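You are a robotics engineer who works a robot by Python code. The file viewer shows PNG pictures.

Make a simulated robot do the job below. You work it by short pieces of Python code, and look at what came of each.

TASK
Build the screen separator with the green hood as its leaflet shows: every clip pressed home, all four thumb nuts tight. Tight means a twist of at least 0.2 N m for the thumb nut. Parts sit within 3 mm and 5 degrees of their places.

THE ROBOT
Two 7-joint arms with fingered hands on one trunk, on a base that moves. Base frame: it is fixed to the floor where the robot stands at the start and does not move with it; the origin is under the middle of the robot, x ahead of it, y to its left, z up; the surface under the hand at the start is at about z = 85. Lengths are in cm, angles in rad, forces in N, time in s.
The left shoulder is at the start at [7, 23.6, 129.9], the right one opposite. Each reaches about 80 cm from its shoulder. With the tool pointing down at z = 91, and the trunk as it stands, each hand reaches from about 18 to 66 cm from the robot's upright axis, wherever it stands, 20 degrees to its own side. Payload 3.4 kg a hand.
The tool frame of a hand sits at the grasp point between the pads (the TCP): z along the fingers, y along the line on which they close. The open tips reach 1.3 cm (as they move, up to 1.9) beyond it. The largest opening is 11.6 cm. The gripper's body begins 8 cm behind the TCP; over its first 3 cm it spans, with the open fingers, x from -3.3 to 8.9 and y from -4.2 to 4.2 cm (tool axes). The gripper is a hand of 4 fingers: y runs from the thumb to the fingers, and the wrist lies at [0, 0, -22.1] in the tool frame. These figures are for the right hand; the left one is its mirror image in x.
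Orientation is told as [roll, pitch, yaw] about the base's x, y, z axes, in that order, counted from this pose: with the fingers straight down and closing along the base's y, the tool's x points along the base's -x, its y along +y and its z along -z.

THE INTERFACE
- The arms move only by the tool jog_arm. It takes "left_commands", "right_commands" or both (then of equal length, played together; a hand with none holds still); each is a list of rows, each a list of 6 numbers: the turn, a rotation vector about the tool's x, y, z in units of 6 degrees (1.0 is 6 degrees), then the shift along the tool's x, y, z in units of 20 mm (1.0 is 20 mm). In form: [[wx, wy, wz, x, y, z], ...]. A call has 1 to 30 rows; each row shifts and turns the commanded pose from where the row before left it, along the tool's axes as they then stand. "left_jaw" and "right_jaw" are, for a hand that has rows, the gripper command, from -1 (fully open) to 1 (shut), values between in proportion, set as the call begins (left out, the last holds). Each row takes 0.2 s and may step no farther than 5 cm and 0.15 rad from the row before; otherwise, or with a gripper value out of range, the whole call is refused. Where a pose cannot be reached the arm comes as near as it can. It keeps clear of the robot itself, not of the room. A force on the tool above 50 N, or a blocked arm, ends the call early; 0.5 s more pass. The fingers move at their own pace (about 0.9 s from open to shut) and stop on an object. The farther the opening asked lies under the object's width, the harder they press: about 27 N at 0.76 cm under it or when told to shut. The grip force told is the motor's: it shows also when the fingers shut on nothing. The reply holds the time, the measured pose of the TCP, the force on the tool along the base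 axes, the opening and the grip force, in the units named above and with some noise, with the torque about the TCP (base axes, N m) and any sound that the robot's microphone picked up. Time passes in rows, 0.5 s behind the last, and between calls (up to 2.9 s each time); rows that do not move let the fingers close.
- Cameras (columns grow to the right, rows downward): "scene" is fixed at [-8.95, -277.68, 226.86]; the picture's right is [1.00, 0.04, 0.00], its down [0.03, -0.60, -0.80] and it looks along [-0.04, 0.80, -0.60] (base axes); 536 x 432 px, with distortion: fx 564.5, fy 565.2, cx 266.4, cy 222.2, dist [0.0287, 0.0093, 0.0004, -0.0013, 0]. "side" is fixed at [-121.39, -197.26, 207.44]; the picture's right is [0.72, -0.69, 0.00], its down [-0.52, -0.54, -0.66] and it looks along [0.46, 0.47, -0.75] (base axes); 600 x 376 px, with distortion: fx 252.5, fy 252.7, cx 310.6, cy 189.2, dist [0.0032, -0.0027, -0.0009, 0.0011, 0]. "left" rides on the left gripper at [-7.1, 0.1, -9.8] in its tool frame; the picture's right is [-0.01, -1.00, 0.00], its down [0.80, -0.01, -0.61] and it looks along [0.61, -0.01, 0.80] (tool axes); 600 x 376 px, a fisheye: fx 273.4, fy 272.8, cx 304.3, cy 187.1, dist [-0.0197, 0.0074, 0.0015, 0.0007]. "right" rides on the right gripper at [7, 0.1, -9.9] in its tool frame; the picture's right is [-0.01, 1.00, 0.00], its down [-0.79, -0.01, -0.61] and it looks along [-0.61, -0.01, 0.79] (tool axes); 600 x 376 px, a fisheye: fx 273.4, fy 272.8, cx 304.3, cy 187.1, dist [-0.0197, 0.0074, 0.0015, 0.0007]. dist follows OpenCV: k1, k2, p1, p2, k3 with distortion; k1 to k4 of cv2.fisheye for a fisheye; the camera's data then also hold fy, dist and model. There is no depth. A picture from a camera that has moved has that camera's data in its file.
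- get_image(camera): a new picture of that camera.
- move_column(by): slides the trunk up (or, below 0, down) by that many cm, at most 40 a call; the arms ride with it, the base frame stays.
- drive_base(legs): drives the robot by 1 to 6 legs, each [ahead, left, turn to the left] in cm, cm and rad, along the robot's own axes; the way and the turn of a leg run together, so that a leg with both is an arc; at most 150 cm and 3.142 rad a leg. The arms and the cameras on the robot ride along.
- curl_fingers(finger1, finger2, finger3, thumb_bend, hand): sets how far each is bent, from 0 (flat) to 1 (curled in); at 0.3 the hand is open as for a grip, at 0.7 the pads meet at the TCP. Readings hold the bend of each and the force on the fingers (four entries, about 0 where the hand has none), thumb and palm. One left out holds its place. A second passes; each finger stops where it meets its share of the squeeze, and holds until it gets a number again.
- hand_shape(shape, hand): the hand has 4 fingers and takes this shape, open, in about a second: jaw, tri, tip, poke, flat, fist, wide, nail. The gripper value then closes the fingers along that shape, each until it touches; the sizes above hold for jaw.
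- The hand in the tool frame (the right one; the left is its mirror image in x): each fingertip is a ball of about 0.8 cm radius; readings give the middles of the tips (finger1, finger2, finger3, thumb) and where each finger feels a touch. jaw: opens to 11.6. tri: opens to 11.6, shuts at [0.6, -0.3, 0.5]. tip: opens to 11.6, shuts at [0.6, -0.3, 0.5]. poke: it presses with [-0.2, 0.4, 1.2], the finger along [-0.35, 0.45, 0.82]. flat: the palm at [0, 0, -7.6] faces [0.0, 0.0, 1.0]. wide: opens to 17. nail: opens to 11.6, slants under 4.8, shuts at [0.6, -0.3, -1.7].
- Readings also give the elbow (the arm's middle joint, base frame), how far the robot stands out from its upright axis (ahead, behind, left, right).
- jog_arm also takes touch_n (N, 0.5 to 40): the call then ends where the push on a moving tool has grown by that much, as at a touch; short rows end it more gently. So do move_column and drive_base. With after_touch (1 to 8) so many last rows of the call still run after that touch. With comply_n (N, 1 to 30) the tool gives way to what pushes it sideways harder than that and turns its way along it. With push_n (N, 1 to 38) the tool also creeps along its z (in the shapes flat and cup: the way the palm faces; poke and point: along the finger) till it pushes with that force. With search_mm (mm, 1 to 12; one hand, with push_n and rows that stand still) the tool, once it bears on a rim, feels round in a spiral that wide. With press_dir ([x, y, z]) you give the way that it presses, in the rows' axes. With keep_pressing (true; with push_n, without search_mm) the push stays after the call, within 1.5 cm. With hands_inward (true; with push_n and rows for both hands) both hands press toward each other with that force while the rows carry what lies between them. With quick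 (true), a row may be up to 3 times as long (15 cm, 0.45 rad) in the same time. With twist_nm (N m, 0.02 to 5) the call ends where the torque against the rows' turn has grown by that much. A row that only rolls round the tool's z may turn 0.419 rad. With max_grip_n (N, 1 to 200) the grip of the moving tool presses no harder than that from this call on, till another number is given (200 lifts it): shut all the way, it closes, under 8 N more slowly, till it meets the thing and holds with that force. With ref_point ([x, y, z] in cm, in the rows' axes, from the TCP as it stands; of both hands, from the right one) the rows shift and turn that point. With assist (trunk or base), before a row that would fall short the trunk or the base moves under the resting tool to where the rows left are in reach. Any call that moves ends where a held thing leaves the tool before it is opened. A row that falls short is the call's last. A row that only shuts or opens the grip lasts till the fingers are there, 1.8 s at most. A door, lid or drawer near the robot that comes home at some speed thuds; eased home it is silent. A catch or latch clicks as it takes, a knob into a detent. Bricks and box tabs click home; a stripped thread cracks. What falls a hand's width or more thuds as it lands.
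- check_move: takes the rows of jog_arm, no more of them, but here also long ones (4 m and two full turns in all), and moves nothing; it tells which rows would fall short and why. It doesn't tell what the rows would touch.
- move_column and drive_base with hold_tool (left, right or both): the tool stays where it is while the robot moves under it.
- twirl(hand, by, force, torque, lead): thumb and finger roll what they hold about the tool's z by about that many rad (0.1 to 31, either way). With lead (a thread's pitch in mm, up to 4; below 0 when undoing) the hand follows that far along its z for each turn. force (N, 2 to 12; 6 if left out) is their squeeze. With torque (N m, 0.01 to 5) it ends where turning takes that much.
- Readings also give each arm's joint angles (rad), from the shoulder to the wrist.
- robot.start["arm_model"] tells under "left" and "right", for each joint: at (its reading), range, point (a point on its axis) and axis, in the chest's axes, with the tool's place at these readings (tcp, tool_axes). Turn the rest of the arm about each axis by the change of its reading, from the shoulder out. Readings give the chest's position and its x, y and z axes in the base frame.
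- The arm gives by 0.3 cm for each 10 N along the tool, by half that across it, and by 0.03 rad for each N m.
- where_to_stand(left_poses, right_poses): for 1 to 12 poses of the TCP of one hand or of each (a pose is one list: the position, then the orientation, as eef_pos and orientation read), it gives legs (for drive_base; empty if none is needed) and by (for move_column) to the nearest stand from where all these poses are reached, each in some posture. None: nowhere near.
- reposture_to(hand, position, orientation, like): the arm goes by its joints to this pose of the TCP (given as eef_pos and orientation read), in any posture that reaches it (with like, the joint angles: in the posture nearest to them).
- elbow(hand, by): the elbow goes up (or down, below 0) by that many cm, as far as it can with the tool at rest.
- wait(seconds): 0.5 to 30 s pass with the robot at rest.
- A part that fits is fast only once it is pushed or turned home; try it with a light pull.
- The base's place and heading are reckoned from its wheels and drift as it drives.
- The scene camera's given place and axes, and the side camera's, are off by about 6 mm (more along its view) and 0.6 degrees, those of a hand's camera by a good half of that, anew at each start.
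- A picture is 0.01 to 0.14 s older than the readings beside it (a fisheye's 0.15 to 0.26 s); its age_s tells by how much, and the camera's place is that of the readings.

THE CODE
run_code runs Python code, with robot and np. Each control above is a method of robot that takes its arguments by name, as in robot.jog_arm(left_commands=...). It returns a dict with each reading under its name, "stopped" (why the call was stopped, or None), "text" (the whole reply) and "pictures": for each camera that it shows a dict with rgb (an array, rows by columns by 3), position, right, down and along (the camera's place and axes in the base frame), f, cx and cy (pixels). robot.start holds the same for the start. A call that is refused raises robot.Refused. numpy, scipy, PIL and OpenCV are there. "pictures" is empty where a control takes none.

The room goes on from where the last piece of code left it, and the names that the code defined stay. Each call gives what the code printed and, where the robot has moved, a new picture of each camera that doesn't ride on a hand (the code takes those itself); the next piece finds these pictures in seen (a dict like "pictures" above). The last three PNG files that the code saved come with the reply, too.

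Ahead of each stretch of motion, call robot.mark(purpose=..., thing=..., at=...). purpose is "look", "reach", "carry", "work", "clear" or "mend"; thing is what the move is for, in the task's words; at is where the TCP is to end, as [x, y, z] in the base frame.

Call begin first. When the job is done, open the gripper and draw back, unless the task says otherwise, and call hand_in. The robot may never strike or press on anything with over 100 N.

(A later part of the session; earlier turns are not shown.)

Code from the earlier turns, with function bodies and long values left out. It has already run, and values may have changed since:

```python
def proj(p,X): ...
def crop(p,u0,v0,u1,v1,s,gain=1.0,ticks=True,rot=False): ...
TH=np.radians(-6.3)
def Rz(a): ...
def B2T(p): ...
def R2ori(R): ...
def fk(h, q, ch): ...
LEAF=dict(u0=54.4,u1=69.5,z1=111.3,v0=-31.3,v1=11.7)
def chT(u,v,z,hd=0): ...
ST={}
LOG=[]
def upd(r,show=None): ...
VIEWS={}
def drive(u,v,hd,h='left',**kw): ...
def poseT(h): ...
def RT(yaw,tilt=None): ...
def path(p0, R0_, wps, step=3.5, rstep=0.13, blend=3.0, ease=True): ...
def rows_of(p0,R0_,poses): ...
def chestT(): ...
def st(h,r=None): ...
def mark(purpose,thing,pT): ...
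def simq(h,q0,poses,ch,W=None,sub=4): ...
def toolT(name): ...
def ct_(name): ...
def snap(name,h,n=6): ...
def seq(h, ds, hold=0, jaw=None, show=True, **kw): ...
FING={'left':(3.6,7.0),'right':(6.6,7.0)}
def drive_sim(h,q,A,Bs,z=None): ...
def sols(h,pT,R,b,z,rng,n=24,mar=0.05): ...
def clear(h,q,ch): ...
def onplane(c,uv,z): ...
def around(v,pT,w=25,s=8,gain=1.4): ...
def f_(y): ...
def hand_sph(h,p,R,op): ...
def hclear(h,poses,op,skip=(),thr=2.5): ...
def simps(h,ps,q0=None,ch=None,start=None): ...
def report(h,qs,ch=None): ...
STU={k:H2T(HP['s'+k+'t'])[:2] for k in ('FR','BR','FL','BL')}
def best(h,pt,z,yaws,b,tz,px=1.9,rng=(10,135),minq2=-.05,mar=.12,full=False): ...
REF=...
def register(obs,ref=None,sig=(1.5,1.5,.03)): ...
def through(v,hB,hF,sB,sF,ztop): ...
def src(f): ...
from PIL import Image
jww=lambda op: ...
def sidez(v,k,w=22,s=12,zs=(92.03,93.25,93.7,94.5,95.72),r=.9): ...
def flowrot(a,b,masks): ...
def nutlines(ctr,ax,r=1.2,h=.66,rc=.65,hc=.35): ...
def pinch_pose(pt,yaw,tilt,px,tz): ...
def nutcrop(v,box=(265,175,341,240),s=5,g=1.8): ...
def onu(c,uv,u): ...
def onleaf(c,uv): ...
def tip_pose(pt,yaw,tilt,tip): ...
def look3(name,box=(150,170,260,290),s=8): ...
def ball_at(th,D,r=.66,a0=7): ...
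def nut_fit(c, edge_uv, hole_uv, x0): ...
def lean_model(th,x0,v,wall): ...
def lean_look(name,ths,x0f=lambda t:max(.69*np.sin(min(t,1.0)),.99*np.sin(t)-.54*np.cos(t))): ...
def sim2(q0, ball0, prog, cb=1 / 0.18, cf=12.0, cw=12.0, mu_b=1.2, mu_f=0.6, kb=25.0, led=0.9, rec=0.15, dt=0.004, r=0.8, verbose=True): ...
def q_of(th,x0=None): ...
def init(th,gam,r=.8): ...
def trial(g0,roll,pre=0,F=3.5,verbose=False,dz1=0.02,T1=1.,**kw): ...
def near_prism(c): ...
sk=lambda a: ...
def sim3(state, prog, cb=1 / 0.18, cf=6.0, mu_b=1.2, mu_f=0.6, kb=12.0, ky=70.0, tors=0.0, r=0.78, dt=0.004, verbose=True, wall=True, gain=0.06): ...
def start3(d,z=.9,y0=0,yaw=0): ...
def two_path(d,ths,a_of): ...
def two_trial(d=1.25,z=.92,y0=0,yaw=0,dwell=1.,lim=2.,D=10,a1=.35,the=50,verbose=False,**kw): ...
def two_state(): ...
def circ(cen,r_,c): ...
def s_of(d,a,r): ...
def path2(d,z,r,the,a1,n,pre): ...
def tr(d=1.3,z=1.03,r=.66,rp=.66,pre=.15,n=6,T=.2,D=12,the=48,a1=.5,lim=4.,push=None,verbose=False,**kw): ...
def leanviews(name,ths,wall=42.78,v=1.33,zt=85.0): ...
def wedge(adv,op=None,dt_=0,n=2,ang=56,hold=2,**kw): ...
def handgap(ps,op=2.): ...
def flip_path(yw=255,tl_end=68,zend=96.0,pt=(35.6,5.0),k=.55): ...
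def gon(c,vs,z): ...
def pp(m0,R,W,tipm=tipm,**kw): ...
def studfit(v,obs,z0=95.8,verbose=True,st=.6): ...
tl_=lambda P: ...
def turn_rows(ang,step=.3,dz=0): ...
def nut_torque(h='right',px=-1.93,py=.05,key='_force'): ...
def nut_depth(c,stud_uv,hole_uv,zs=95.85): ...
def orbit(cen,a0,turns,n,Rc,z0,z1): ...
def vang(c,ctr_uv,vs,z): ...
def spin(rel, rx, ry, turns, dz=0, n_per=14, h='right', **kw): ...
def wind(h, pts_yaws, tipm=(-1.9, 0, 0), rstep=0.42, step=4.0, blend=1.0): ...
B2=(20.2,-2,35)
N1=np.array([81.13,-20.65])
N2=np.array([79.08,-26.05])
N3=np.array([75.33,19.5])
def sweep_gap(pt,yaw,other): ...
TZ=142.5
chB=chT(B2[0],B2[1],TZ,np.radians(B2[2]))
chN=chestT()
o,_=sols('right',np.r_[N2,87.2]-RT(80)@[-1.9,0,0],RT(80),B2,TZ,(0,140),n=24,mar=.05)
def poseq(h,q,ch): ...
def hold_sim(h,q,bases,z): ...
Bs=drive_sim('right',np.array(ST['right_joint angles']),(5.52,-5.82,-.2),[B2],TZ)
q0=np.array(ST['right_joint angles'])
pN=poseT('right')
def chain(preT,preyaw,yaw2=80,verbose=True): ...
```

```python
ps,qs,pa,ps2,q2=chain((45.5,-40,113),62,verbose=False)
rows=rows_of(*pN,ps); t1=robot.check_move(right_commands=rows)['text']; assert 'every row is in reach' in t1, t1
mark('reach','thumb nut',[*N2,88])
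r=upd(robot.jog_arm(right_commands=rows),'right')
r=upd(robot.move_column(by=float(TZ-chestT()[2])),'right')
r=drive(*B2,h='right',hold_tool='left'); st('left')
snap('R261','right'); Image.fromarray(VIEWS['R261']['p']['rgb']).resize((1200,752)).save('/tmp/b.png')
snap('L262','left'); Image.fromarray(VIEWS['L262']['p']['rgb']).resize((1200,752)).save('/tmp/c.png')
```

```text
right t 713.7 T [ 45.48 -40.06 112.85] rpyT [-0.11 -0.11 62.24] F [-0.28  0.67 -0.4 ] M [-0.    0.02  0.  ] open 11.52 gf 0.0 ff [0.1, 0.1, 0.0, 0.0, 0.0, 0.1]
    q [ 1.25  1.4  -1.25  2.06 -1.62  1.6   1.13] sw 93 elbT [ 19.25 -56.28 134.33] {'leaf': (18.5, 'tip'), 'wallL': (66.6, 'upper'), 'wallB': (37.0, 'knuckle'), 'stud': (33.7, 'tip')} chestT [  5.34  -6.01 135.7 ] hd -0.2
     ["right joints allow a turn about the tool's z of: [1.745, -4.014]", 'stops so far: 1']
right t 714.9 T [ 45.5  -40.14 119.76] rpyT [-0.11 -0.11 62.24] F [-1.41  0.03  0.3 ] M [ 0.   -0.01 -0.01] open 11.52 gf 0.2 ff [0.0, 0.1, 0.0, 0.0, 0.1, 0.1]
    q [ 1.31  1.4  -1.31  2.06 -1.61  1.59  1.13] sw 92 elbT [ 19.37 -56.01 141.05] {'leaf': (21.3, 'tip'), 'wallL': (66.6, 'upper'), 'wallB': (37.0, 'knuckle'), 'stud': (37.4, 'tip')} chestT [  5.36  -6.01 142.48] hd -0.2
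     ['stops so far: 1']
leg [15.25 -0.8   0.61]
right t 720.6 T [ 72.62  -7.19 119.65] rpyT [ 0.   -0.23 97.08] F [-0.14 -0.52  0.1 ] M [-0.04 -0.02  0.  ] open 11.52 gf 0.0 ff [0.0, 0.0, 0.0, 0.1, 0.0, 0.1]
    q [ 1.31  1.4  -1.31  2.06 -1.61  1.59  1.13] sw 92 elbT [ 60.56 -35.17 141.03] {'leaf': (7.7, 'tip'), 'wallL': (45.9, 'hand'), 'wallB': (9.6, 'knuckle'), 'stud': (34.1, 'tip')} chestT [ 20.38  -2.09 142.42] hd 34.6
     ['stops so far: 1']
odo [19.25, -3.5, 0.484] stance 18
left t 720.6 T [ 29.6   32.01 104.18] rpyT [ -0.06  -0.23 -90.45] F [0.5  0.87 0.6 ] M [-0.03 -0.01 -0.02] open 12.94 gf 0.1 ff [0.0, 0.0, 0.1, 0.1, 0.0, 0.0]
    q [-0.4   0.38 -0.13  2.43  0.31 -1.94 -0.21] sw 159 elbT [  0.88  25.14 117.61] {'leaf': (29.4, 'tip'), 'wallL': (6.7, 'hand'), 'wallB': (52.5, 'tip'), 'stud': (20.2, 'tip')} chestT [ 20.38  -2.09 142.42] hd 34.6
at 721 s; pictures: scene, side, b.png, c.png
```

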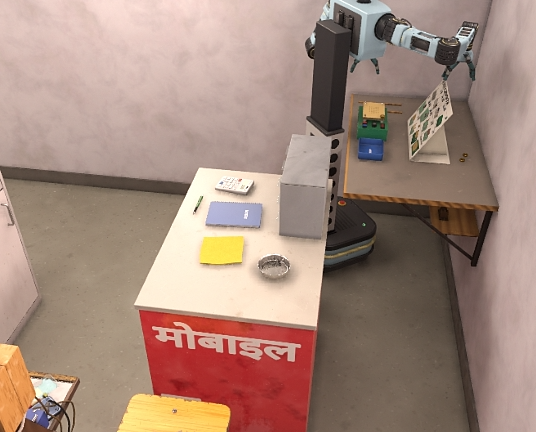

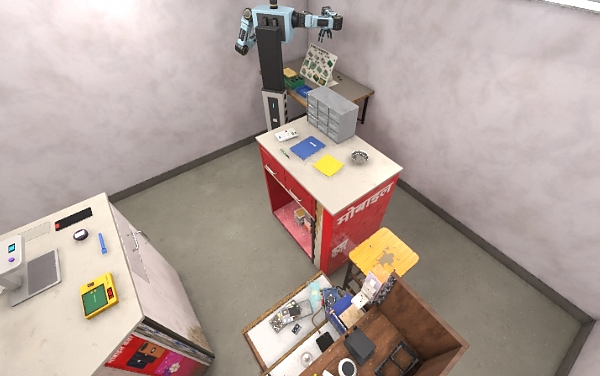

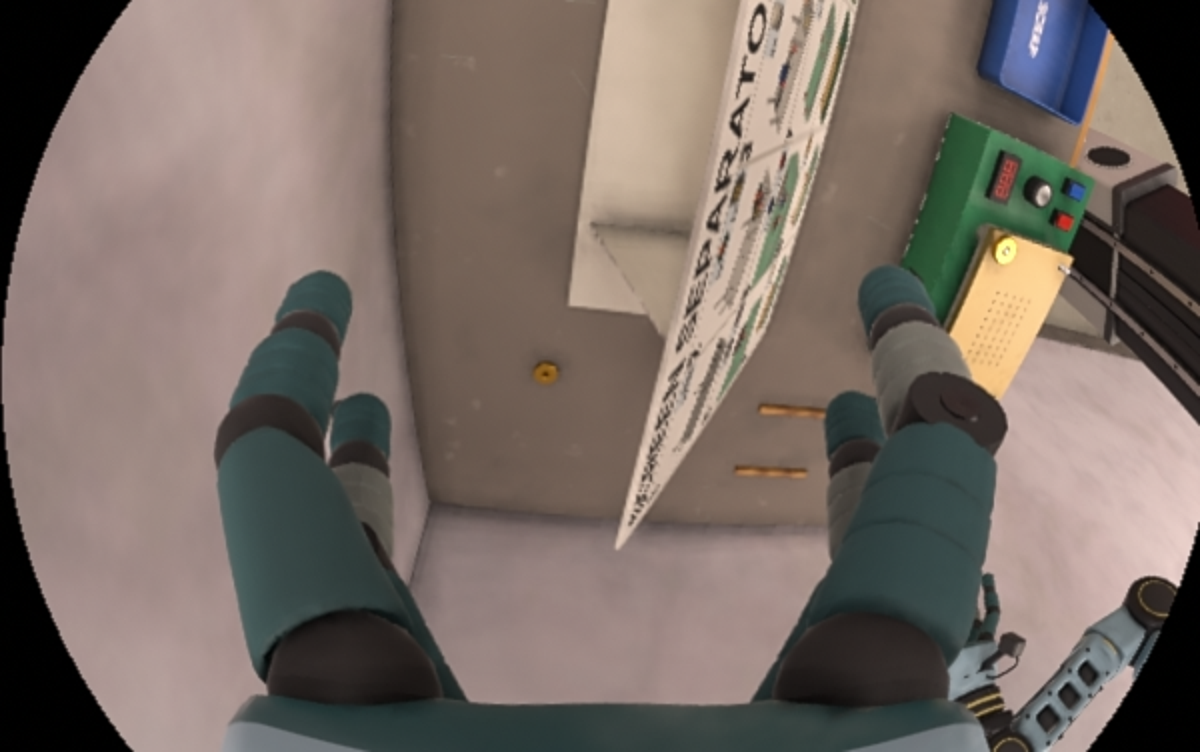

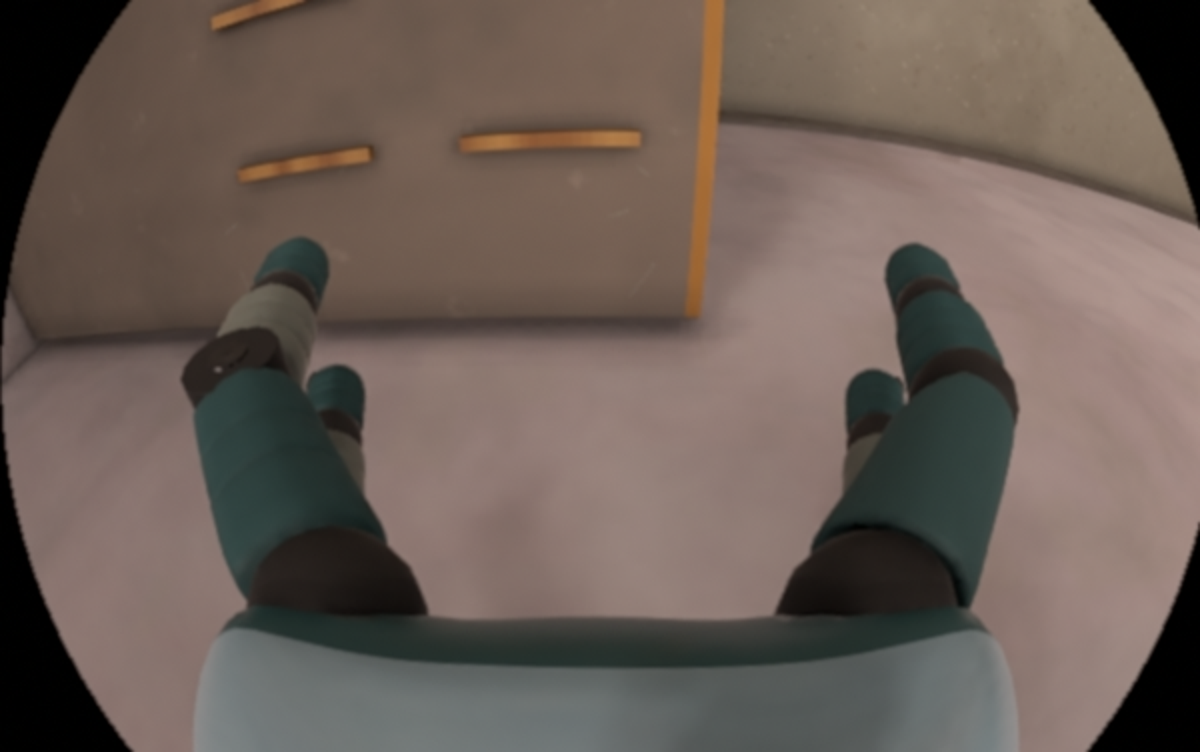

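```python
c=ct_('R261')
Image.fromarray(np.hstack([crop(c,485,108,545,148,10,1.),crop(c,253,166,293,206,10,1.2)])).save('/tmp/a.png')
print(proj(c,np.array([39.82,-5.05,95.85])),proj(c,np.array([31.02,-5.09,95.85])),proj(c,np.r_[N3,85.95]))
```

```text
[503.48 126.87] [534.  136.8] [273.85 189.02]
at 721 s; pictures: a.png
```

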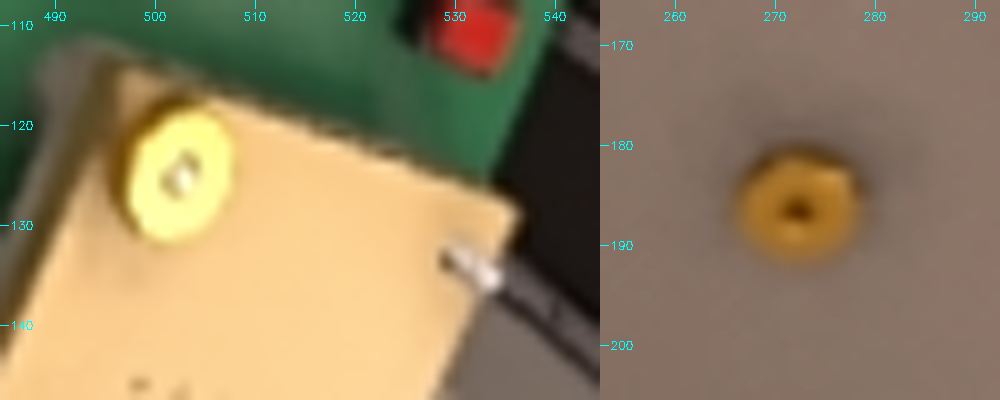

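```python
REF['sBRt']=(39.8,-5.0,95.85); REF['sFRt']=(31.0,-5.04,95.85); REF['n3']=(*N3,85.95)
register({'R261':{'sBRt':(502.7,125.1),'sFRt':(533.6,135.3),'n3':(272.3,186.5)}})
c=ct_('R261'); print('foot corner',onplane(c,(284.3,152.5),85.1).round(1),onplane(c,(303,5),85.1).round(1),'gusset',onplane(c,(295.5,112),85.2).round(1),'top corner',onplane(c,(308.5,274),111.5).round(1),'wall',onplane(c,(198,100),85).round(1))
st('right')
pa=poseT('right')
ps2=path(*pa,[(np.array([80.2,-25,117.]),RT(84)),(np.array([80.2,-27.8,106.]),RT(82)),(np.r_[N2,92]-RT(82)@[-1.9,0,0],RT(82)),(np.r_[N2,89.2]-RT(82)@[-1.9,0,0],RT(82))],step=4.5,rstep=.145,blend=3)
q2=simps('right',ps2); report('right',q2); print(len(ps2),[clear('right',q_,chestT())['leaf'] for q_ in q2], robot.check_move(right_commands=rows_of(*pa,ps2))['text'][:100])
```

```text
SERR [-0.0997, -0.1447, 0.0147] res [0.4, -0.1, 0.1, 0.1, -0.4, 0.3, -0.1, 0.1, 0.1] base [19.52 -1.82 34.87]
foot corner [73.5 11.8 85.1] [ 73.3 -14.9  85.1] gusset [72.3  3.4 85.2] top corner [ 69.4  11.6 111.5] wall [89.8  2.5 85. ]
right t 720.6 T [ 72.35  -6.69 119.65] rpyT [-0.   -0.23 97.38] F [-0.14 -0.52  0.1 ] M [-0.04 -0.02  0.  ] open 11.52 gf 0.0 ff [0.0, 0.0, 0.0, 0.1, 0.0, 0.1]
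    q [ 1.31  1.4  -1.31  2.06 -1.61  1.59  1.13] sw 92 elbT [ 60.43 -34.73 141.03] {'leaf': (7.8, 'tip'), 'wallL': (45.4, 'hand'), 'wallB': (9.9, 'knuckle'), 'stud': (33.8, 'tip')} chestT [ 20.08  -1.86 142.42] hd 34.9
right [0.84, 1.27, -1.76, 1.16, -1.38, 0.67, 0.57] sw 50 {'wallL': (47.4, 'hand'), 'leaf': (2.8, 'knuckle')} margin 0.44 j6 minq2 1.27 minq4 1.16
12 [(7.2, 'tip'), (6.2, 'tip'), (5.5, 'tip'), (5.3, 'tip'), (4.9, 'tip'), (3.1, 'tip'), (2.8, 'knuckle'), (3.3, 'knuckle'), (5.0, 'knuckle'), (5.3, 'hand'), (4.5, 'fore'), (3.2, 'fore')] every row is in reach
right fingertips at the last pose, as now bent (base frame): [[68.0, -37.0, 88
at 721 s; pictures: scene, side
```

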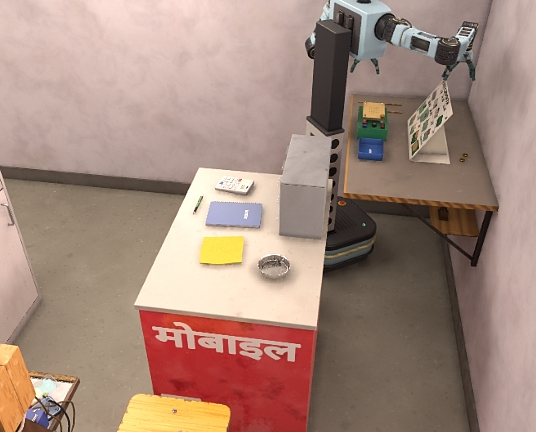

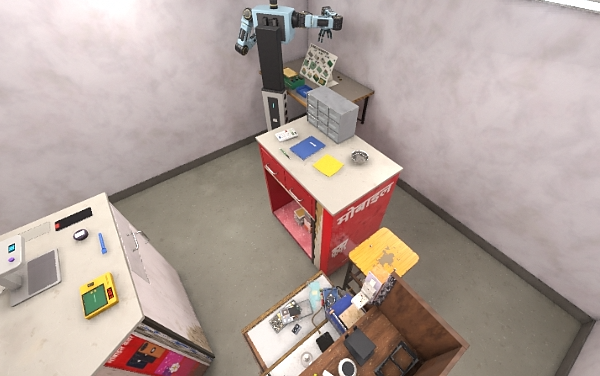

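```python
mark('reach','thumb nut',ps2[-1][0])
r=upd(robot.jog_arm(right_commands=rows_of(*pa,ps2)),'right')
snap('R263','right',n=1); c=ct_('R263'); Pv,Rv=toolT('R263'); print(Pv)
Image.fromarray(around('R263',[*N2,85.95],30,15,1.2)).save('/tmp/a.png'); Image.fromarray(VIEWS['R263']['p']['rgb']).resize((1200,752)).save('/tmp/b.png')
```

```text
right t 724.1 T [ 78.84 -28.04  89.28] rpyT [-0.17 -0.23 82.03] F [ 0.   0.  -0.6] M [ 0.02  0.01 -0.01] open 11.52 gf 0.1 ff [0.0, 0.0, 0.0, 0.1, 0.1, 0.0]
    q [ 0.83  1.27 -1.74  1.16 -1.39  0.67  0.57] sw 51 elbT [ 59.89 -33.8  134.6 ] {'leaf': (3.3, 'fore'), 'wallL': (54.4, 'upper'), 'wallB': (3.3, 'knuckle'), 'stud': (37.1, 'knuckle')} chestT [ 20.08  -1.86 142.6 ] hd 34.9
     ["right joints allow a turn about the tool's z of: [2.443, -3.491]", 'stops so far: 1']
[ 78.85 -28.11  89.28]
at 724 s; pictures: scene, side, a.png, b.png
```

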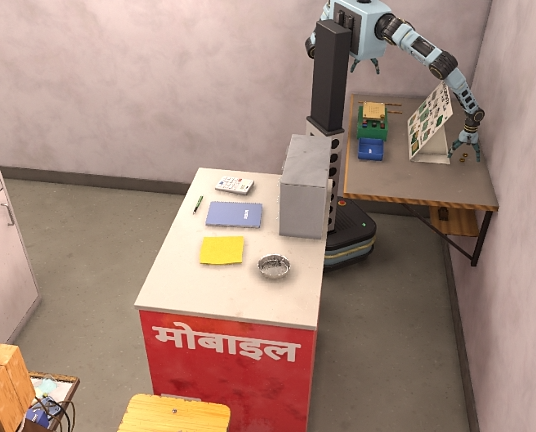

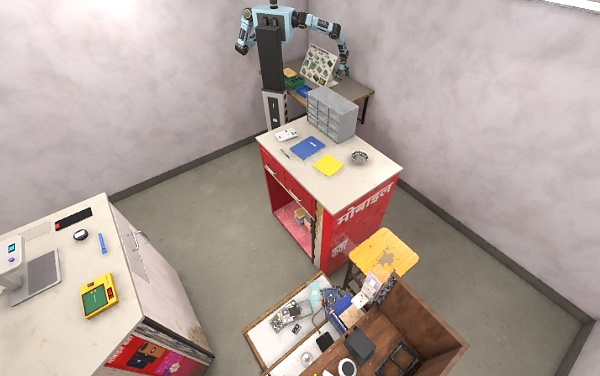

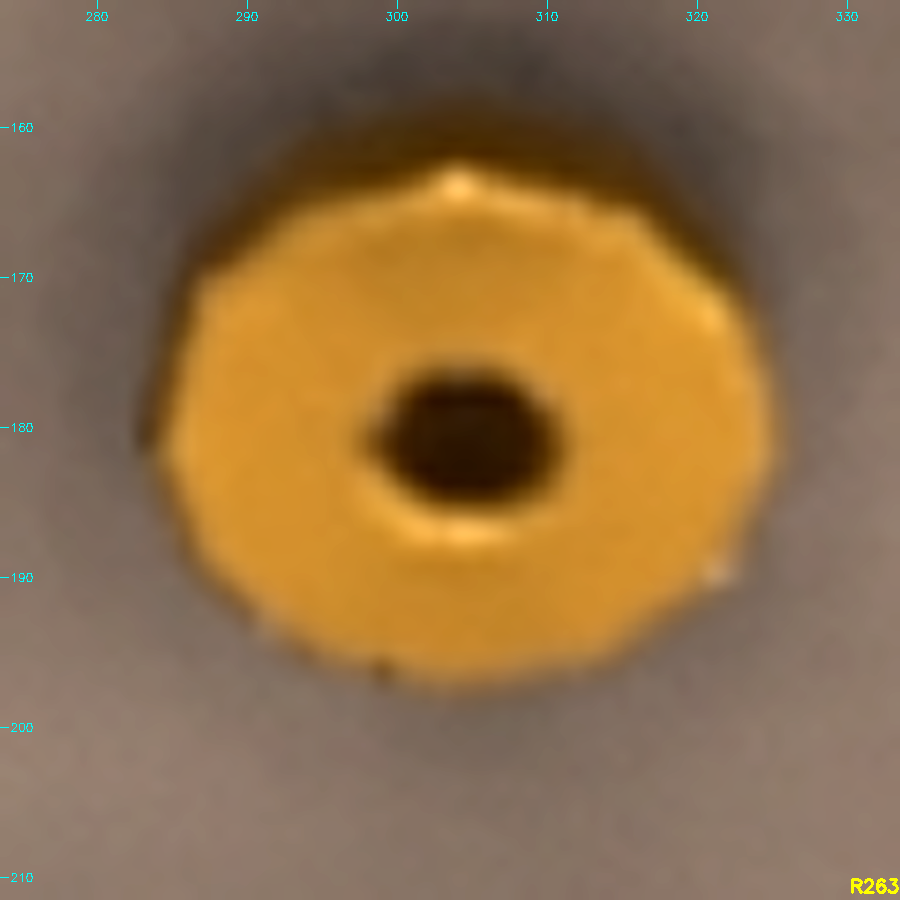

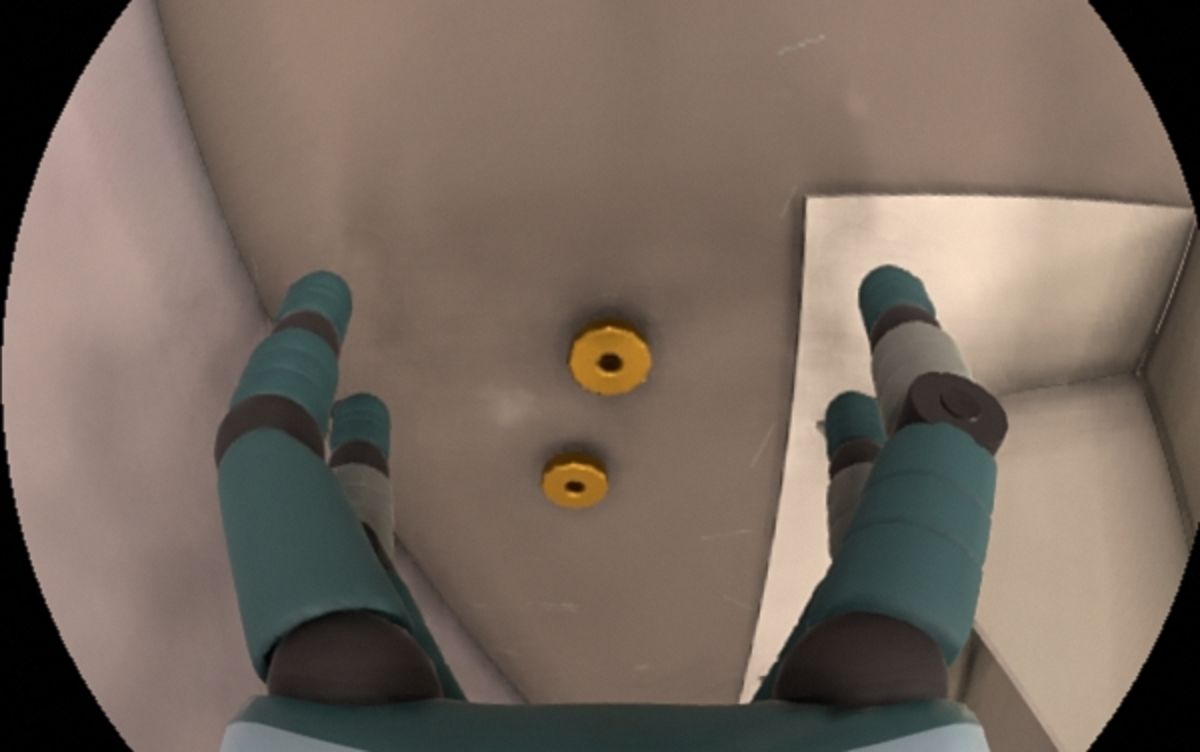

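```python
vang(c,(304.6,181),[(304,163.3),(315.5,165.5),(322.5,172),(325.3,181.5),(322,190),(314,195.3),(304.5,197.2),(284,181.5),(286.8,171),(293.5,165.5)],85.95)
n2=onplane(c,(304.6,181),85.95); print(n2)
p,R=poseT('right'); off=Pv-p
ps=pp(p+R@[-1.88,0,0],R,[([*(n2-off)[:2],87.6],97,0)],tipm=np.array([-1.88,0,0]),step=.9)
r=upd(robot.jog_arm(right_commands=rows_of(p,R,ps)),'right')
snap('R264','right',n=3); c=ct_('R264'); Pv,Rv=toolT('R264'); print(Pv)
def nutwidth(v,uv,hw=3):
    im=VIEWS[v]['p']['rgb'].astype(float); u0,v0=int(round(uv[0])),int(round(uv[1])); out=[]
    seg=im[v0-hw:v0+hw,u0-32:u0+33].mean(0); sat=(seg[:,0]-seg[:,2])/seg.sum(1); x=np.arange(u0-32,u0+33); g=np.gradient(sat)
    for sl,s in ((slice(2,18),1),(slice(47,63),-1)):
        gg=np.clip(s*g[sl],0,None); i=gg.argmax(); w=gg[max(0,i-2):i+3]; out.append((x[sl][max(0,i-2):i+3]*w).sum()/w.sum())
    return np.round(out,2),round(out[1]-out[0],2)
Image.fromarray(around('R264',n2,30,15,1.2)).save('/tmp/a.png')
for v_,uv in (('R246',(302,201)),('R239',(302,209)),('R243',(301,210))): print(v_,nutwidth(v_,uv),toolT(v_)[0][2].round(2))
uv=proj(c,n2); print(uv,nutwidth('R264',uv-[0,1]))
```

```text
[23. 22. 24. 20. 19. 20. 21. 23. 17. 22.] [1.22 1.24 1.2  1.21 1.24 1.22 1.23 1.2  1.23 1.25]
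[ 79.06 -26.09  85.95]
right t 725.2 T [ 79.37 -27.78  87.56] rpyT [ 0.11  0.11 97.1 ] F [-0.86 -0.41  0.4 ] M [-0.01  0.04  0.01] open 11.52 gf 0.0 ff [0.0, 0.0, 0.1, 0.0, 0.0, 0.1]
    q [ 0.78  1.19 -1.71  1.04 -1.33  0.67  0.25] sw 50 elbT [ 60.07 -32.44 133.07] {'leaf': (2.6, 'fore'), 'wallL': (54.4, 'upper'), 'wallB': (2.8, 'knuckle'), 'stud': (37.9, 'knuckle')} chestT [ 20.07  -1.86 142.6 ] hd 34.9
     ["right joints allow a turn about the tool's z of: [2.793, -3.142]", 'stops so far: 1']
[ 79.39 -27.81  87.56]
R246 (array([278.25, 325.88]), np.float64(47.62)) 96.96
R239 (array([277.41, 327.15]), np.float64(49.74)) 96.2
R243 (array([276.93, 326.49]), np.float64(49.56)) 96.2
[305.3  196.25] (array([280.24, 325.77]), np.float64(45.52))
at 725 s; pictures: scene, side, a.png
```

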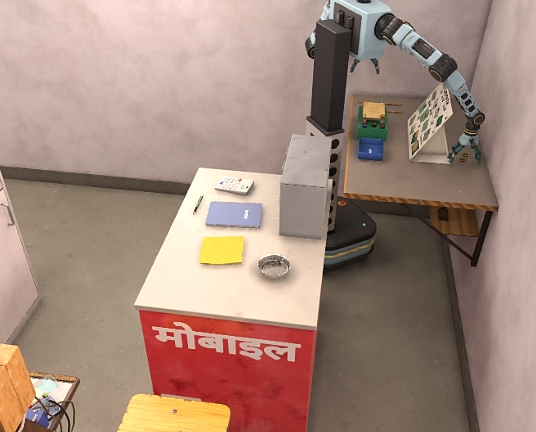

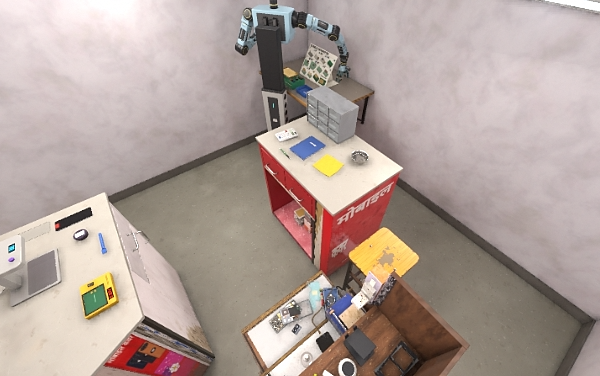

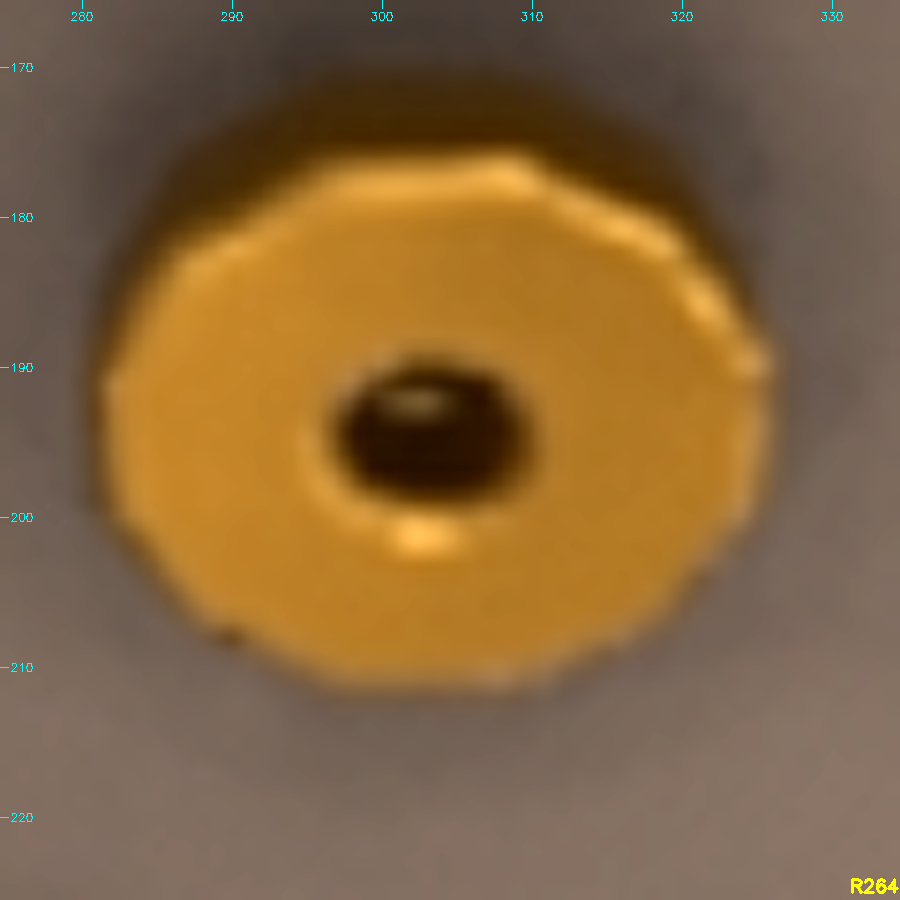

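```python
nt=tl_(onplane(c,(303.2,194.6),85.92)); print(nt)
p,R=poseT('right'); sh=R@np.array([nt[0]+1.87,nt[1],0]); sh[2]=87.3-Pv[2]; print(sh)
r=seq('right',[sh],show=False)
snap('R265','right',n=1); c=ct_('R265'); Pv,Rv=toolT('R265'); a0=crop(c,270,170,340,225,8,1.2); print(Pv)
r=upd(robot.hand_shape(shape='flat',hand='right'),'right'); two_state()
r=upd(robot.jog_arm(right_commands=[[0]*6]*3,push_n=5),'right'); two_state(); print(ST['right_fingertips'],LOG[-1]['right_touch'])
snap('R266','right',n=1); c=ct_('R266')
Image.fromarray(np.hstack([a0,crop(c,250,165,320,220,8,1.4)])).save('/tmp/a.png')
```

```text
[-1.67  0.    1.63]
[ 0.02 -0.2  -0.26]
[ 79.39 -28.01  87.27]
right t 726.8 T [ 79.4  -28.02  87.23] rpyT [ 0.17  0.17 96.87] F [0.64 0.48 0.  ] M [ 0.03  0.   -0.04] open 0.0 gf 0.2 ff [0.1, 1.6, 1.8, 0.0, 0.0, 0.0]
    q [ 0.77  1.18 -1.71  1.02 -1.32  0.67  0.24] sw 50 elbT [ 60.16 -31.91 132.99] {'leaf': (2.4, 'fore'), 'wallL': (54.4, 'upper'), 'wallB': (2.8, 'knuckle'), 'stud': (38.1, 'knuckle')} chestT [ 20.06  -1.85 142.6 ] hd 34.9
     ['right_touch: [-, [-1.84, 1.0, 1.46], [-1.88, -1.28, 1.51], -]', 'stops so far: 1']
balls [[77.5, -26.38, 85.9], [81.16, -25.86, 85.8]] d 1.85 near [2.92 1.76] touch [(1, [0.69, 0.06, -0.13]), (2, [-0.72, -0.14, -0.09])]
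right t 728.0 T [ 79.35 -28.06  87.23] rpyT [ 0.06  0.06 96.81] F [-0.2  -0.02  3.4 ] M [0.08 0.06 0.02] open 0.0 gf 0.1 ff [0.1, 8.0, 7.4, 0.0, 0.0, 0.0]
    q [ 0.77  1.17 -1.71  1.01 -1.31  0.67  0.23] sw 50 elbT [ 60.1  -31.91 132.86] {'leaf': (2.4, 'fore'), 'wallL': (54.4, 'upper'), 'wallB': (2.8, 'knuckle'), 'stud': (38.1, 'knuckle')} chestT [ 19.98  -1.86 142.59] hd 34.9
     ['left_mean force: [-0.09, 0.01, -0.04]', 'right_mean force: [0.09, 0.02, 2.99]', 'right_touch: [-, [-1.86, 1.39, 1.56], [-1.93, -1.18, 1.51], -]', "right joints allow a turn about the tool's z of: [2.793, -3.142]", 'stops so far: 1']
balls [[77.36, -26.38, 85.82], [80.73, -25.99, 85.79]] d 1.70 near [2.96 1.87] touch [(1, [0.38, -0.0, -0.15]), (2, [-0.44, -0.02, -0.07])]
[[1.87, 2.96, 1.51], [-1.91, 1.77, 1.41], [-1.9, -1.62, 1.44], [1.9, 1.87, 0.26]] [None, [-1.86, 1.39, 1.56], [-1.93, -1.18, 1.51], None]
at 728 s; pictures: scene, side, a.png
```

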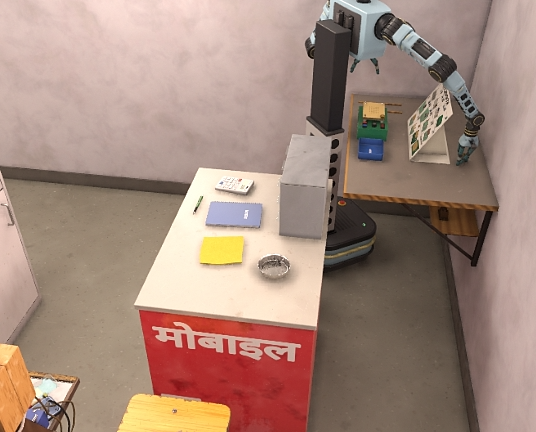

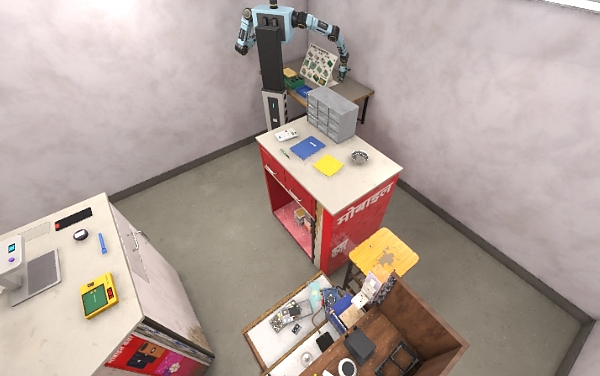

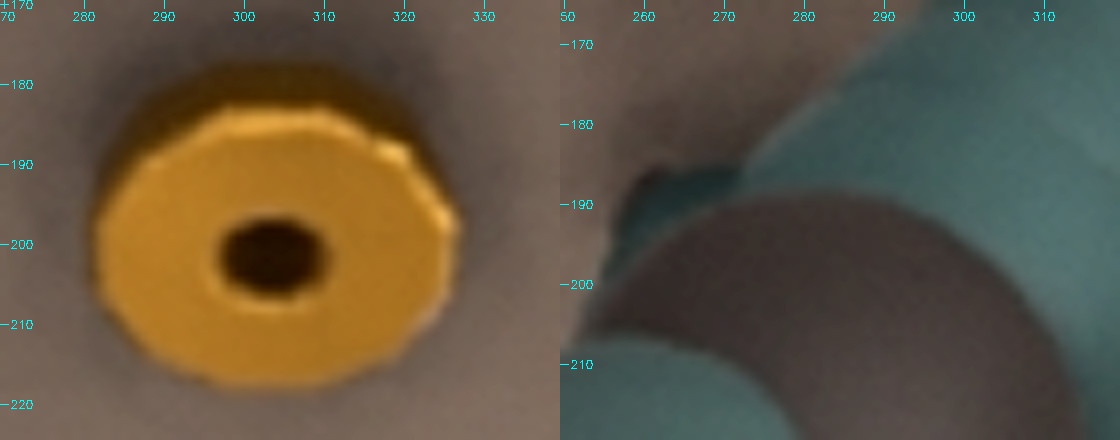

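```python
mark('carry','thumb nut',[*STU['FR'],98.5])
r=seq('right',[(0,0,.45)],show=False); two_state(); print(ST['time'],ST['right_finger forces'],ST['right_fingertips'][1:3],LOG[-1].get('right_touch'))
snap('R267','right',n=1)
r=upd(robot.wait(seconds=2.)); two_state(); print(ST['time'],ST['right_finger forces'],ST['right_fingertips'][1:3],LOG[-1].get('right_touch'),r['right_mean force'])
snap('R268','right',n=1); c=ct_('R268')
Image.fromarray(np.hstack([crop(VIEWS[v_]['p'],250,160,350,240,6,1.6) for v_ in ('R267','R268')])).save('/tmp/a.png')
```

```text
balls [[77.61, -26.28, 86.07], [80.95, -25.88, 86.15]] d 1.69 near [2.96 1.87] touch [(1, [0.48, -0.07, 0.01]), (2, [-0.4, 0.01, -0.05])]
728.8 [0.1, 10.5, 10.5, 0.0, 0.1, 0.0] [[-1.89, 1.57, 1.38], [-1.89, -1.8, 1.29]] [None, [-1.76, 1.1, 1.37], [-1.95, -1.4, 1.34], None]
balls [[77.63, -26.27, 86.05], [80.93, -25.86, 85.99]] d 1.67 near [2.96 1.87] touch [(1, [0.39, -0.02, -0.04]), (2, [-0.51, -0.08, 0.04])]
730.8 [0.0, 17.2, 17.1, 0.0, 0.0, 0.1] [[-1.89, 1.57, 1.38], [-1.9, -1.76, 1.43]] [None, [-1.82, 1.19, 1.42], [-1.88, -1.24, 1.39], None] [-0.12, -0.04, -0.4]
at 731 s; pictures: scene, side, a.png
```

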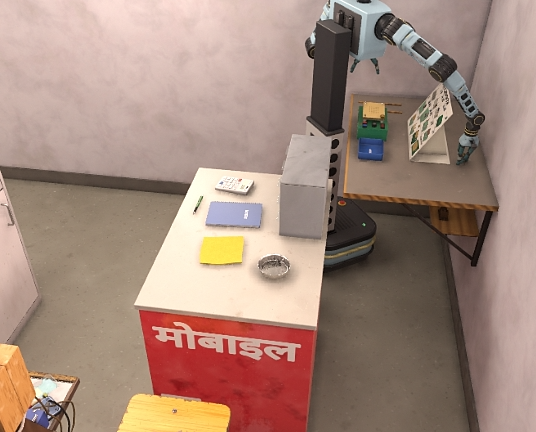

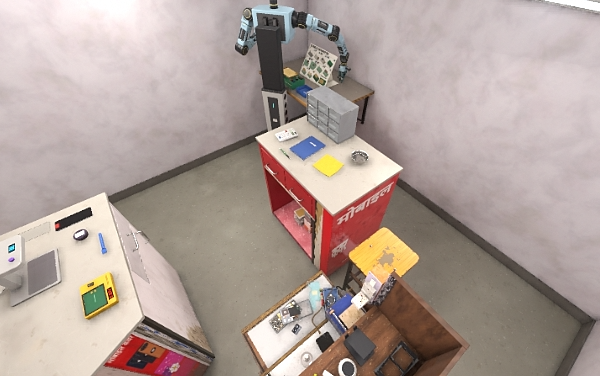

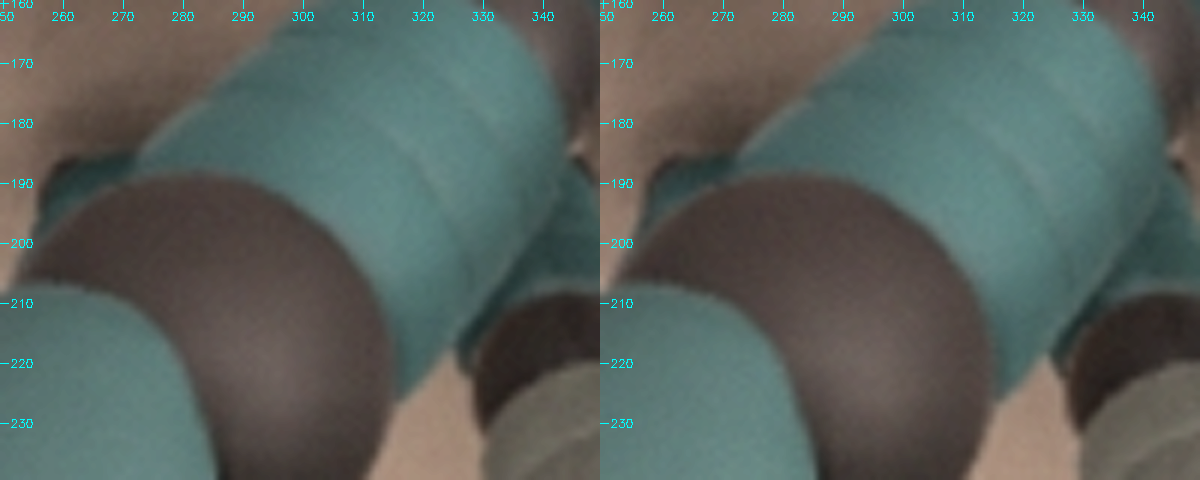

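```python
r=upd(robot.wait(seconds=7.)); two_state(); print(ST['time'],ST['right_finger forces'],ST['right_fingertips'][1:3],LOG[-1].get('right_touch'),r['right_mean force'],r['stopped'])
snap('R269','right',n=1); c=ct_('R269')
Image.fromarray(np.hstack([crop(VIEWS[v_]['p'],250,160,350,240,6,1.6) for v_ in ('R268','R269')])).save('/tmp/a.png')
```

```text
balls [[77.63, -26.27, 86.05], [80.81, -25.89, 86.13]] d 1.60 near [2.96 1.87] touch [(1, [0.34, 0.0, -0.05]), (2, [-0.54, -0.04, -0.07])]
737.8 [0.1, 21.9, 22.1, 0.1, 0.0, 0.0] [[-1.89, 1.57, 1.38], [-1.89, -1.64, 1.29]] [None, [-1.85, 1.23, 1.43], [-1.91, -1.1, 1.36], None] [0.07, -0.05, -0.18] None
at 738 s; pictures: scene, side, a.png
```

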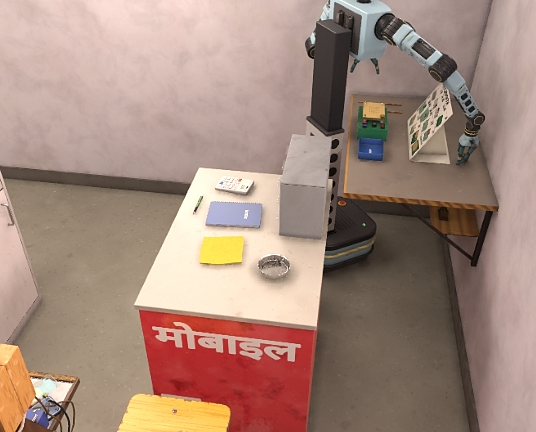

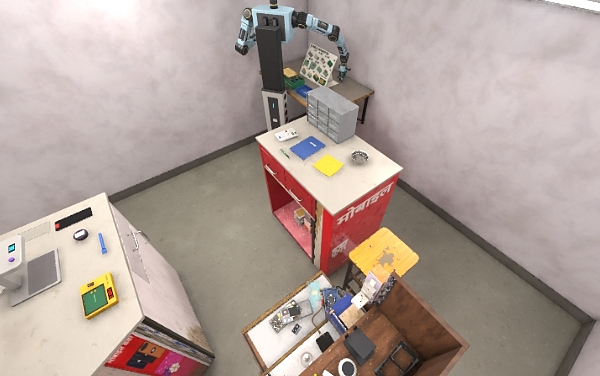

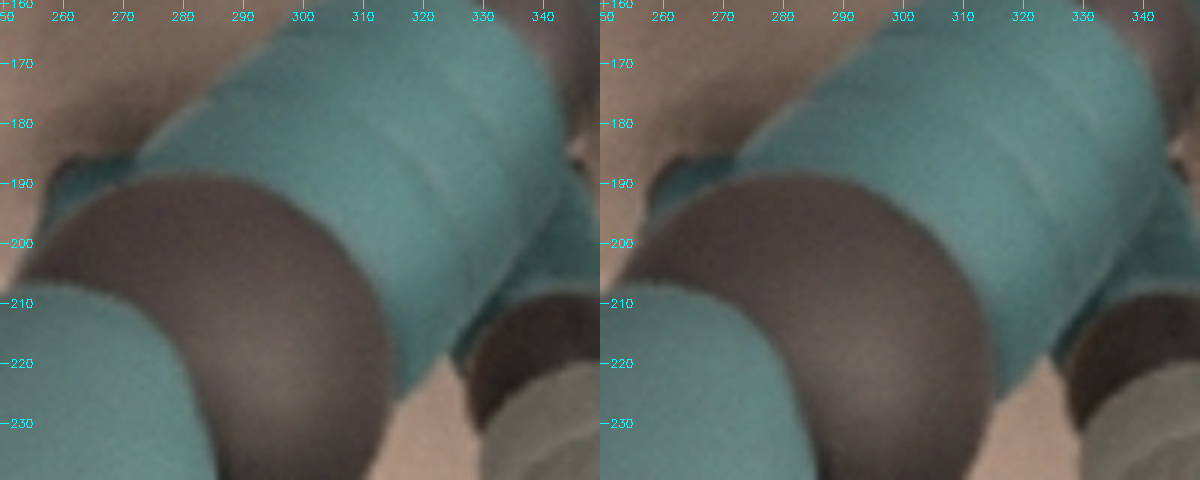

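```python
HL=hand_sph('left',*poseT('left'),12.9); tipN=np.array([-1.88,0,0.])
def carry_path(stud,yaw,mids,zh=98.7,lat=3.8):
    p,R=poseT('right'); m=p+R@tipN; y0=np.degrees(R2ori(R)[2])%360; Rf=RT(yaw); end=np.r_[stud,zh]+Rf[:,1]*lat
    W=[(m+[0,0,4],y0,0)]+[(a,y0+(yaw-y0)*f,0) for a,f in mids]+[(end+Rf[:,1]*3+[0,0,.6],y0+(yaw-y0)*.95,0),(end,yaw,0)]
    return pp(m,R,W,tipm=tipN,step=4.6,rstep=.146,blend=3.5)
for yaw in (240,270,300):
    ps=carry_path(STU['FR'],yaw,[([78.5,-24.5,108],.15),([76,-20,117],.28),([66,-11,117],.42),([55,-2,107],.62),([45,1,101],.8)])
    p,R=poseT('right'); rows=rows_of(p,R,ps); qs=simps('right',ps)
    print(yaw,len(ps),robot.check_move(right_commands=rows[:30])['text'].split('\n')[0][:160],hclear('right',ps[2:],4.5,skip=('nutA',)),handgap(ps,4.5)); report('right',qs); print(' maxq4 %.2f'%np.array(qs)[:,3].max())
    p2=pp(ps[-1][0]+ps[-1][1]@tipN,ps[-1][1],[([*STU['FR'],98.],yaw,0)]+[([*STU['FR'],97.2],y,0) for y in np.arange(yaw-40,yaw-260,-40)],tipm=tipN,rstep=.3)
    q2=simps('right',p2,q0=qs[-1],start=ps[-1]); print('   ',np.array(q2)[::3].round(2).tolist())
```

```text
240 22 every row is in reach {'sFR': 1.73, 'sBR': 1.86} 20.1
right [0.65, 0.76, -2.0, 2.46, -2.82, 1.54, -0.12] sw 141 {'wallL': (34.2, 'knuckle'), 'leaf': (1.7, 'knuckle')} margin 0.02 j4 minq2 0.76 minq4 1.14
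 maxq4 2.49
    [[0.62, 0.7, -2.0, 2.43, -2.82, 1.57, -0.1], [0.62, 0.63, -2.03, 2.37, -2.83, 1.57, 0.56], [0.73, 0.62, -2.17, 2.39, -2.83, 1.52, 1.52], [0.8, 0.54, -2.29, 2.4, -2.83, 1.51, 2.5], [0.47, 0.69, -1.83, 2.38, -2.83, 1.61, 2.96], [-0.5, 0.82, -0.62, 2.45, -2.83, 1.55, 2.96]]
270 24 every row is in reach {'sFR': 1.74, 'sBR': 2.03} 15.7
right [0.82, 0.61, -2.1, 2.41, -2.69, 1.52, -0.51] sw 129 {'wallL': (31.3, 'cam'), 'leaf': (2.0, 'knuckle')} margin 0.08 j4 minq2 0.61 minq4 1.14
 maxq4 2.43
    [[0.79, 0.56, -2.11, 2.39, -2.71, 1.54, -0.48], [0.57, 0.6, -1.99, 2.35, -2.84, 1.59, 0.01], [0.65, 0.64, -2.07, 2.38, -2.84, 1.55, 0.91], [0.75, 0.6, -2.22, 2.4, -2.84, 1.52, 1.9], [0.78, 0.52, -2.29, 2.39, -2.84, 1.53, 2.85], [0.11, 0.81, -1.35, 2.41, -2.84, 1.63, 2.93]]
300 27 every row is in reach {'sFR': 1.76} 12.6
right [0.87, 0.47, -2.13, 2.36, -2.62, 1.52, -0.95] sw 126 {'wallL': (29.3, 'cam'), 'leaf': (1.9, 'tip')} margin 0.13 j4 minq2 0.47 minq4 1.14
 maxq4 2.38
    [[0.84, 0.45, -2.15, 2.36, -2.66, 1.54, -0.91], [0.63, 0.53, -2.05, 2.33, -2.8, 1.59, -0.43], [0.58, 0.63, -2.0, 2.36, -2.84, 1.58, 0.35], [0.68, 0.64, -2.12, 2.39, -2.84, 1.53, 1.28], [0.77, 0.57, -2.26, 2.4, -2.84, 1.52, 2.27], [0.61, 0.61, -2.06, 2.38, -2.84, 1.59, 2.97]]
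at 738 s; pictures: scene, side
```

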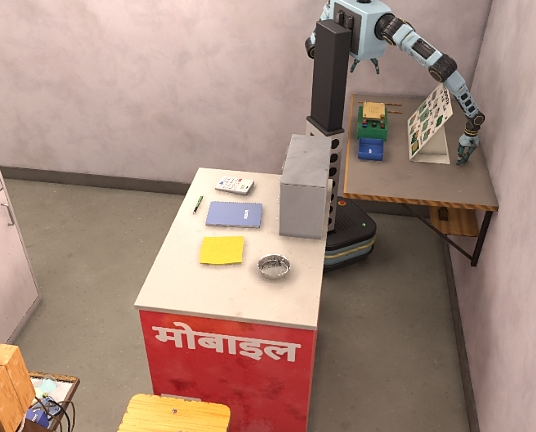

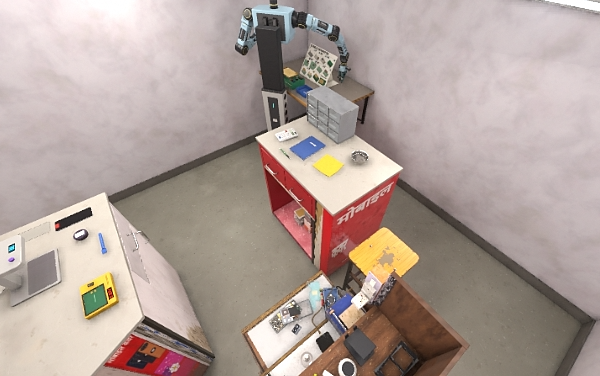

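```python
bb=(20.05,-1.86,34.9)
for s_ in ('FR','FL','BL'):
  for yaw in (280,180,90):
    Rr=RT(yaw); o,_=sols('right',np.r_[STU[s_],97.2]-Rr@tipN,Rr,bb,142.6,(40,170),n=24,mar=.03)
    print(s_,yaw,[(s,q_[[0,1,2,4,6]].round(1).tolist()) for s,q_ in o if q_[5]>0])
```

```text
FR 280 [(90, [1.3, -0.1, -2.5, -2.5, 0.0]), (105, [1.2, 0.1, -2.4, -2.5, -0.2]), (120, [1.0, 0.3, -2.3, -2.6, -0.3]), (135, [0.8, 0.4, -2.2, -2.7, -0.6])]
FR 180 [(105, [1.2, 0.2, -2.5, -2.6, 1.6]), (120, [1.0, 0.4, -2.4, -2.7, 1.3]), (135, [0.8, 0.6, -2.2, -2.8, 1.1])]
FR 90 [(135, [0.9, 0.4, -2.4, -2.8, 2.9])]
FL 280 [(75, [1.4, -0.3, -2.3, -2.0, -0.4]), (90, [1.2, -0.1, -2.2, -2.1, -0.5]), (105, [1.1, -0.0, -2.1, -2.2, -0.6]), (120, [0.8, 0.1, -1.9, -2.4, -0.7]), (135, [0.6, 0.1, -1.7, -2.5, -0.9]), (150, [0.4, 0.2, -1.6, -2.7, -1.1])]
FL 180 [(60, [1.6, -0.3, -2.4, -1.9, 1.5]), (75, [1.4, -0.2, -2.3, -2.0, 1.4]), (90, [1.3, -0.0, -2.2, -2.1, 1.3]), (105, [1.1, 0.1, -2.1, -2.3, 1.1]), (120, [0.8, 0.2, -1.9, -2.4, 1.0]), (135, [0.6, 0.2, -1.7, -2.6, 0.8]), (150, [0.4, 0.3, -1.5, -2.7, 0.6])]
FL 90 [(90, [1.3, -0.1, -2.2, -2.2, 2.9]), (105, [1.1, 0.1, -2.1, -2.3, 2.8]), (120, [0.9, 0.2, -2.0, -2.4, 2.6]), (135, [0.6, 0.2, -1.8, -2.6, 2.5]), (150, [0.4, 0.3, -1.6, -2.7, 2.3])]
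BL 280 [(45, [1.7, -0.3, -2.5, -1.8, -0.5]), (60, [1.6, -0.1, -2.4, -1.9, -0.5]), (75, [1.4, 0.0, -2.3, -2.0, -0.6]), (90, [1.2, 0.2, -2.1, -2.1, -0.7]), (105, [1.0, 0.3, -1.9, -2.2, -0.9]), (120, [0.8, 0.3, -1.7, -2.4, -1.0]), (135, [0.6, 0.3, -1.5, -2.6, -1.2]), (150, [0.3, 0.3, -1.3, -2.7, -1.4])]
BL 180 [(45, [1.7, -0.2, -2.5, -1.9, 1.3]), (60, [1.6, -0.0, -2.4, -2.0, 1.2]), (75, [1.4, 0.2, -2.3, -2.1, 1.1]), (90, [1.2, 0.3, -2.1, -2.2, 1.0]), (105, [1.0, 0.4, -1.9, -2.3, 0.8]), (120, [0.8, 0.4, -1.7, -2.4, 0.7]), (135, [0.5, 0.4, -1.4, -2.6, 0.5]), (150, [0.3, 0.4, -1.2, -2.7, 0.3])]
BL 90 [(60, [1.6, -0.1, -2.4, -2.0, 2.9]), (75, [1.4, 0.1, -2.3, -2.1, 2.8]), (90, [1.3, 0.3, -2.2, -2.2, 2.6]), (105, [1.0, 0.4, -2.0, -2.3, 2.5]), (120, [0.8, 0.4, -1.8, -2.4, 2.3]), (135, [0.5, 0.5, -1.5, -2.6, 2.2]), (150, [0.3, 0.4, -1.3, -2.8, 2.0])]
at 738 s; pictures: none, as the robot has not moved
```

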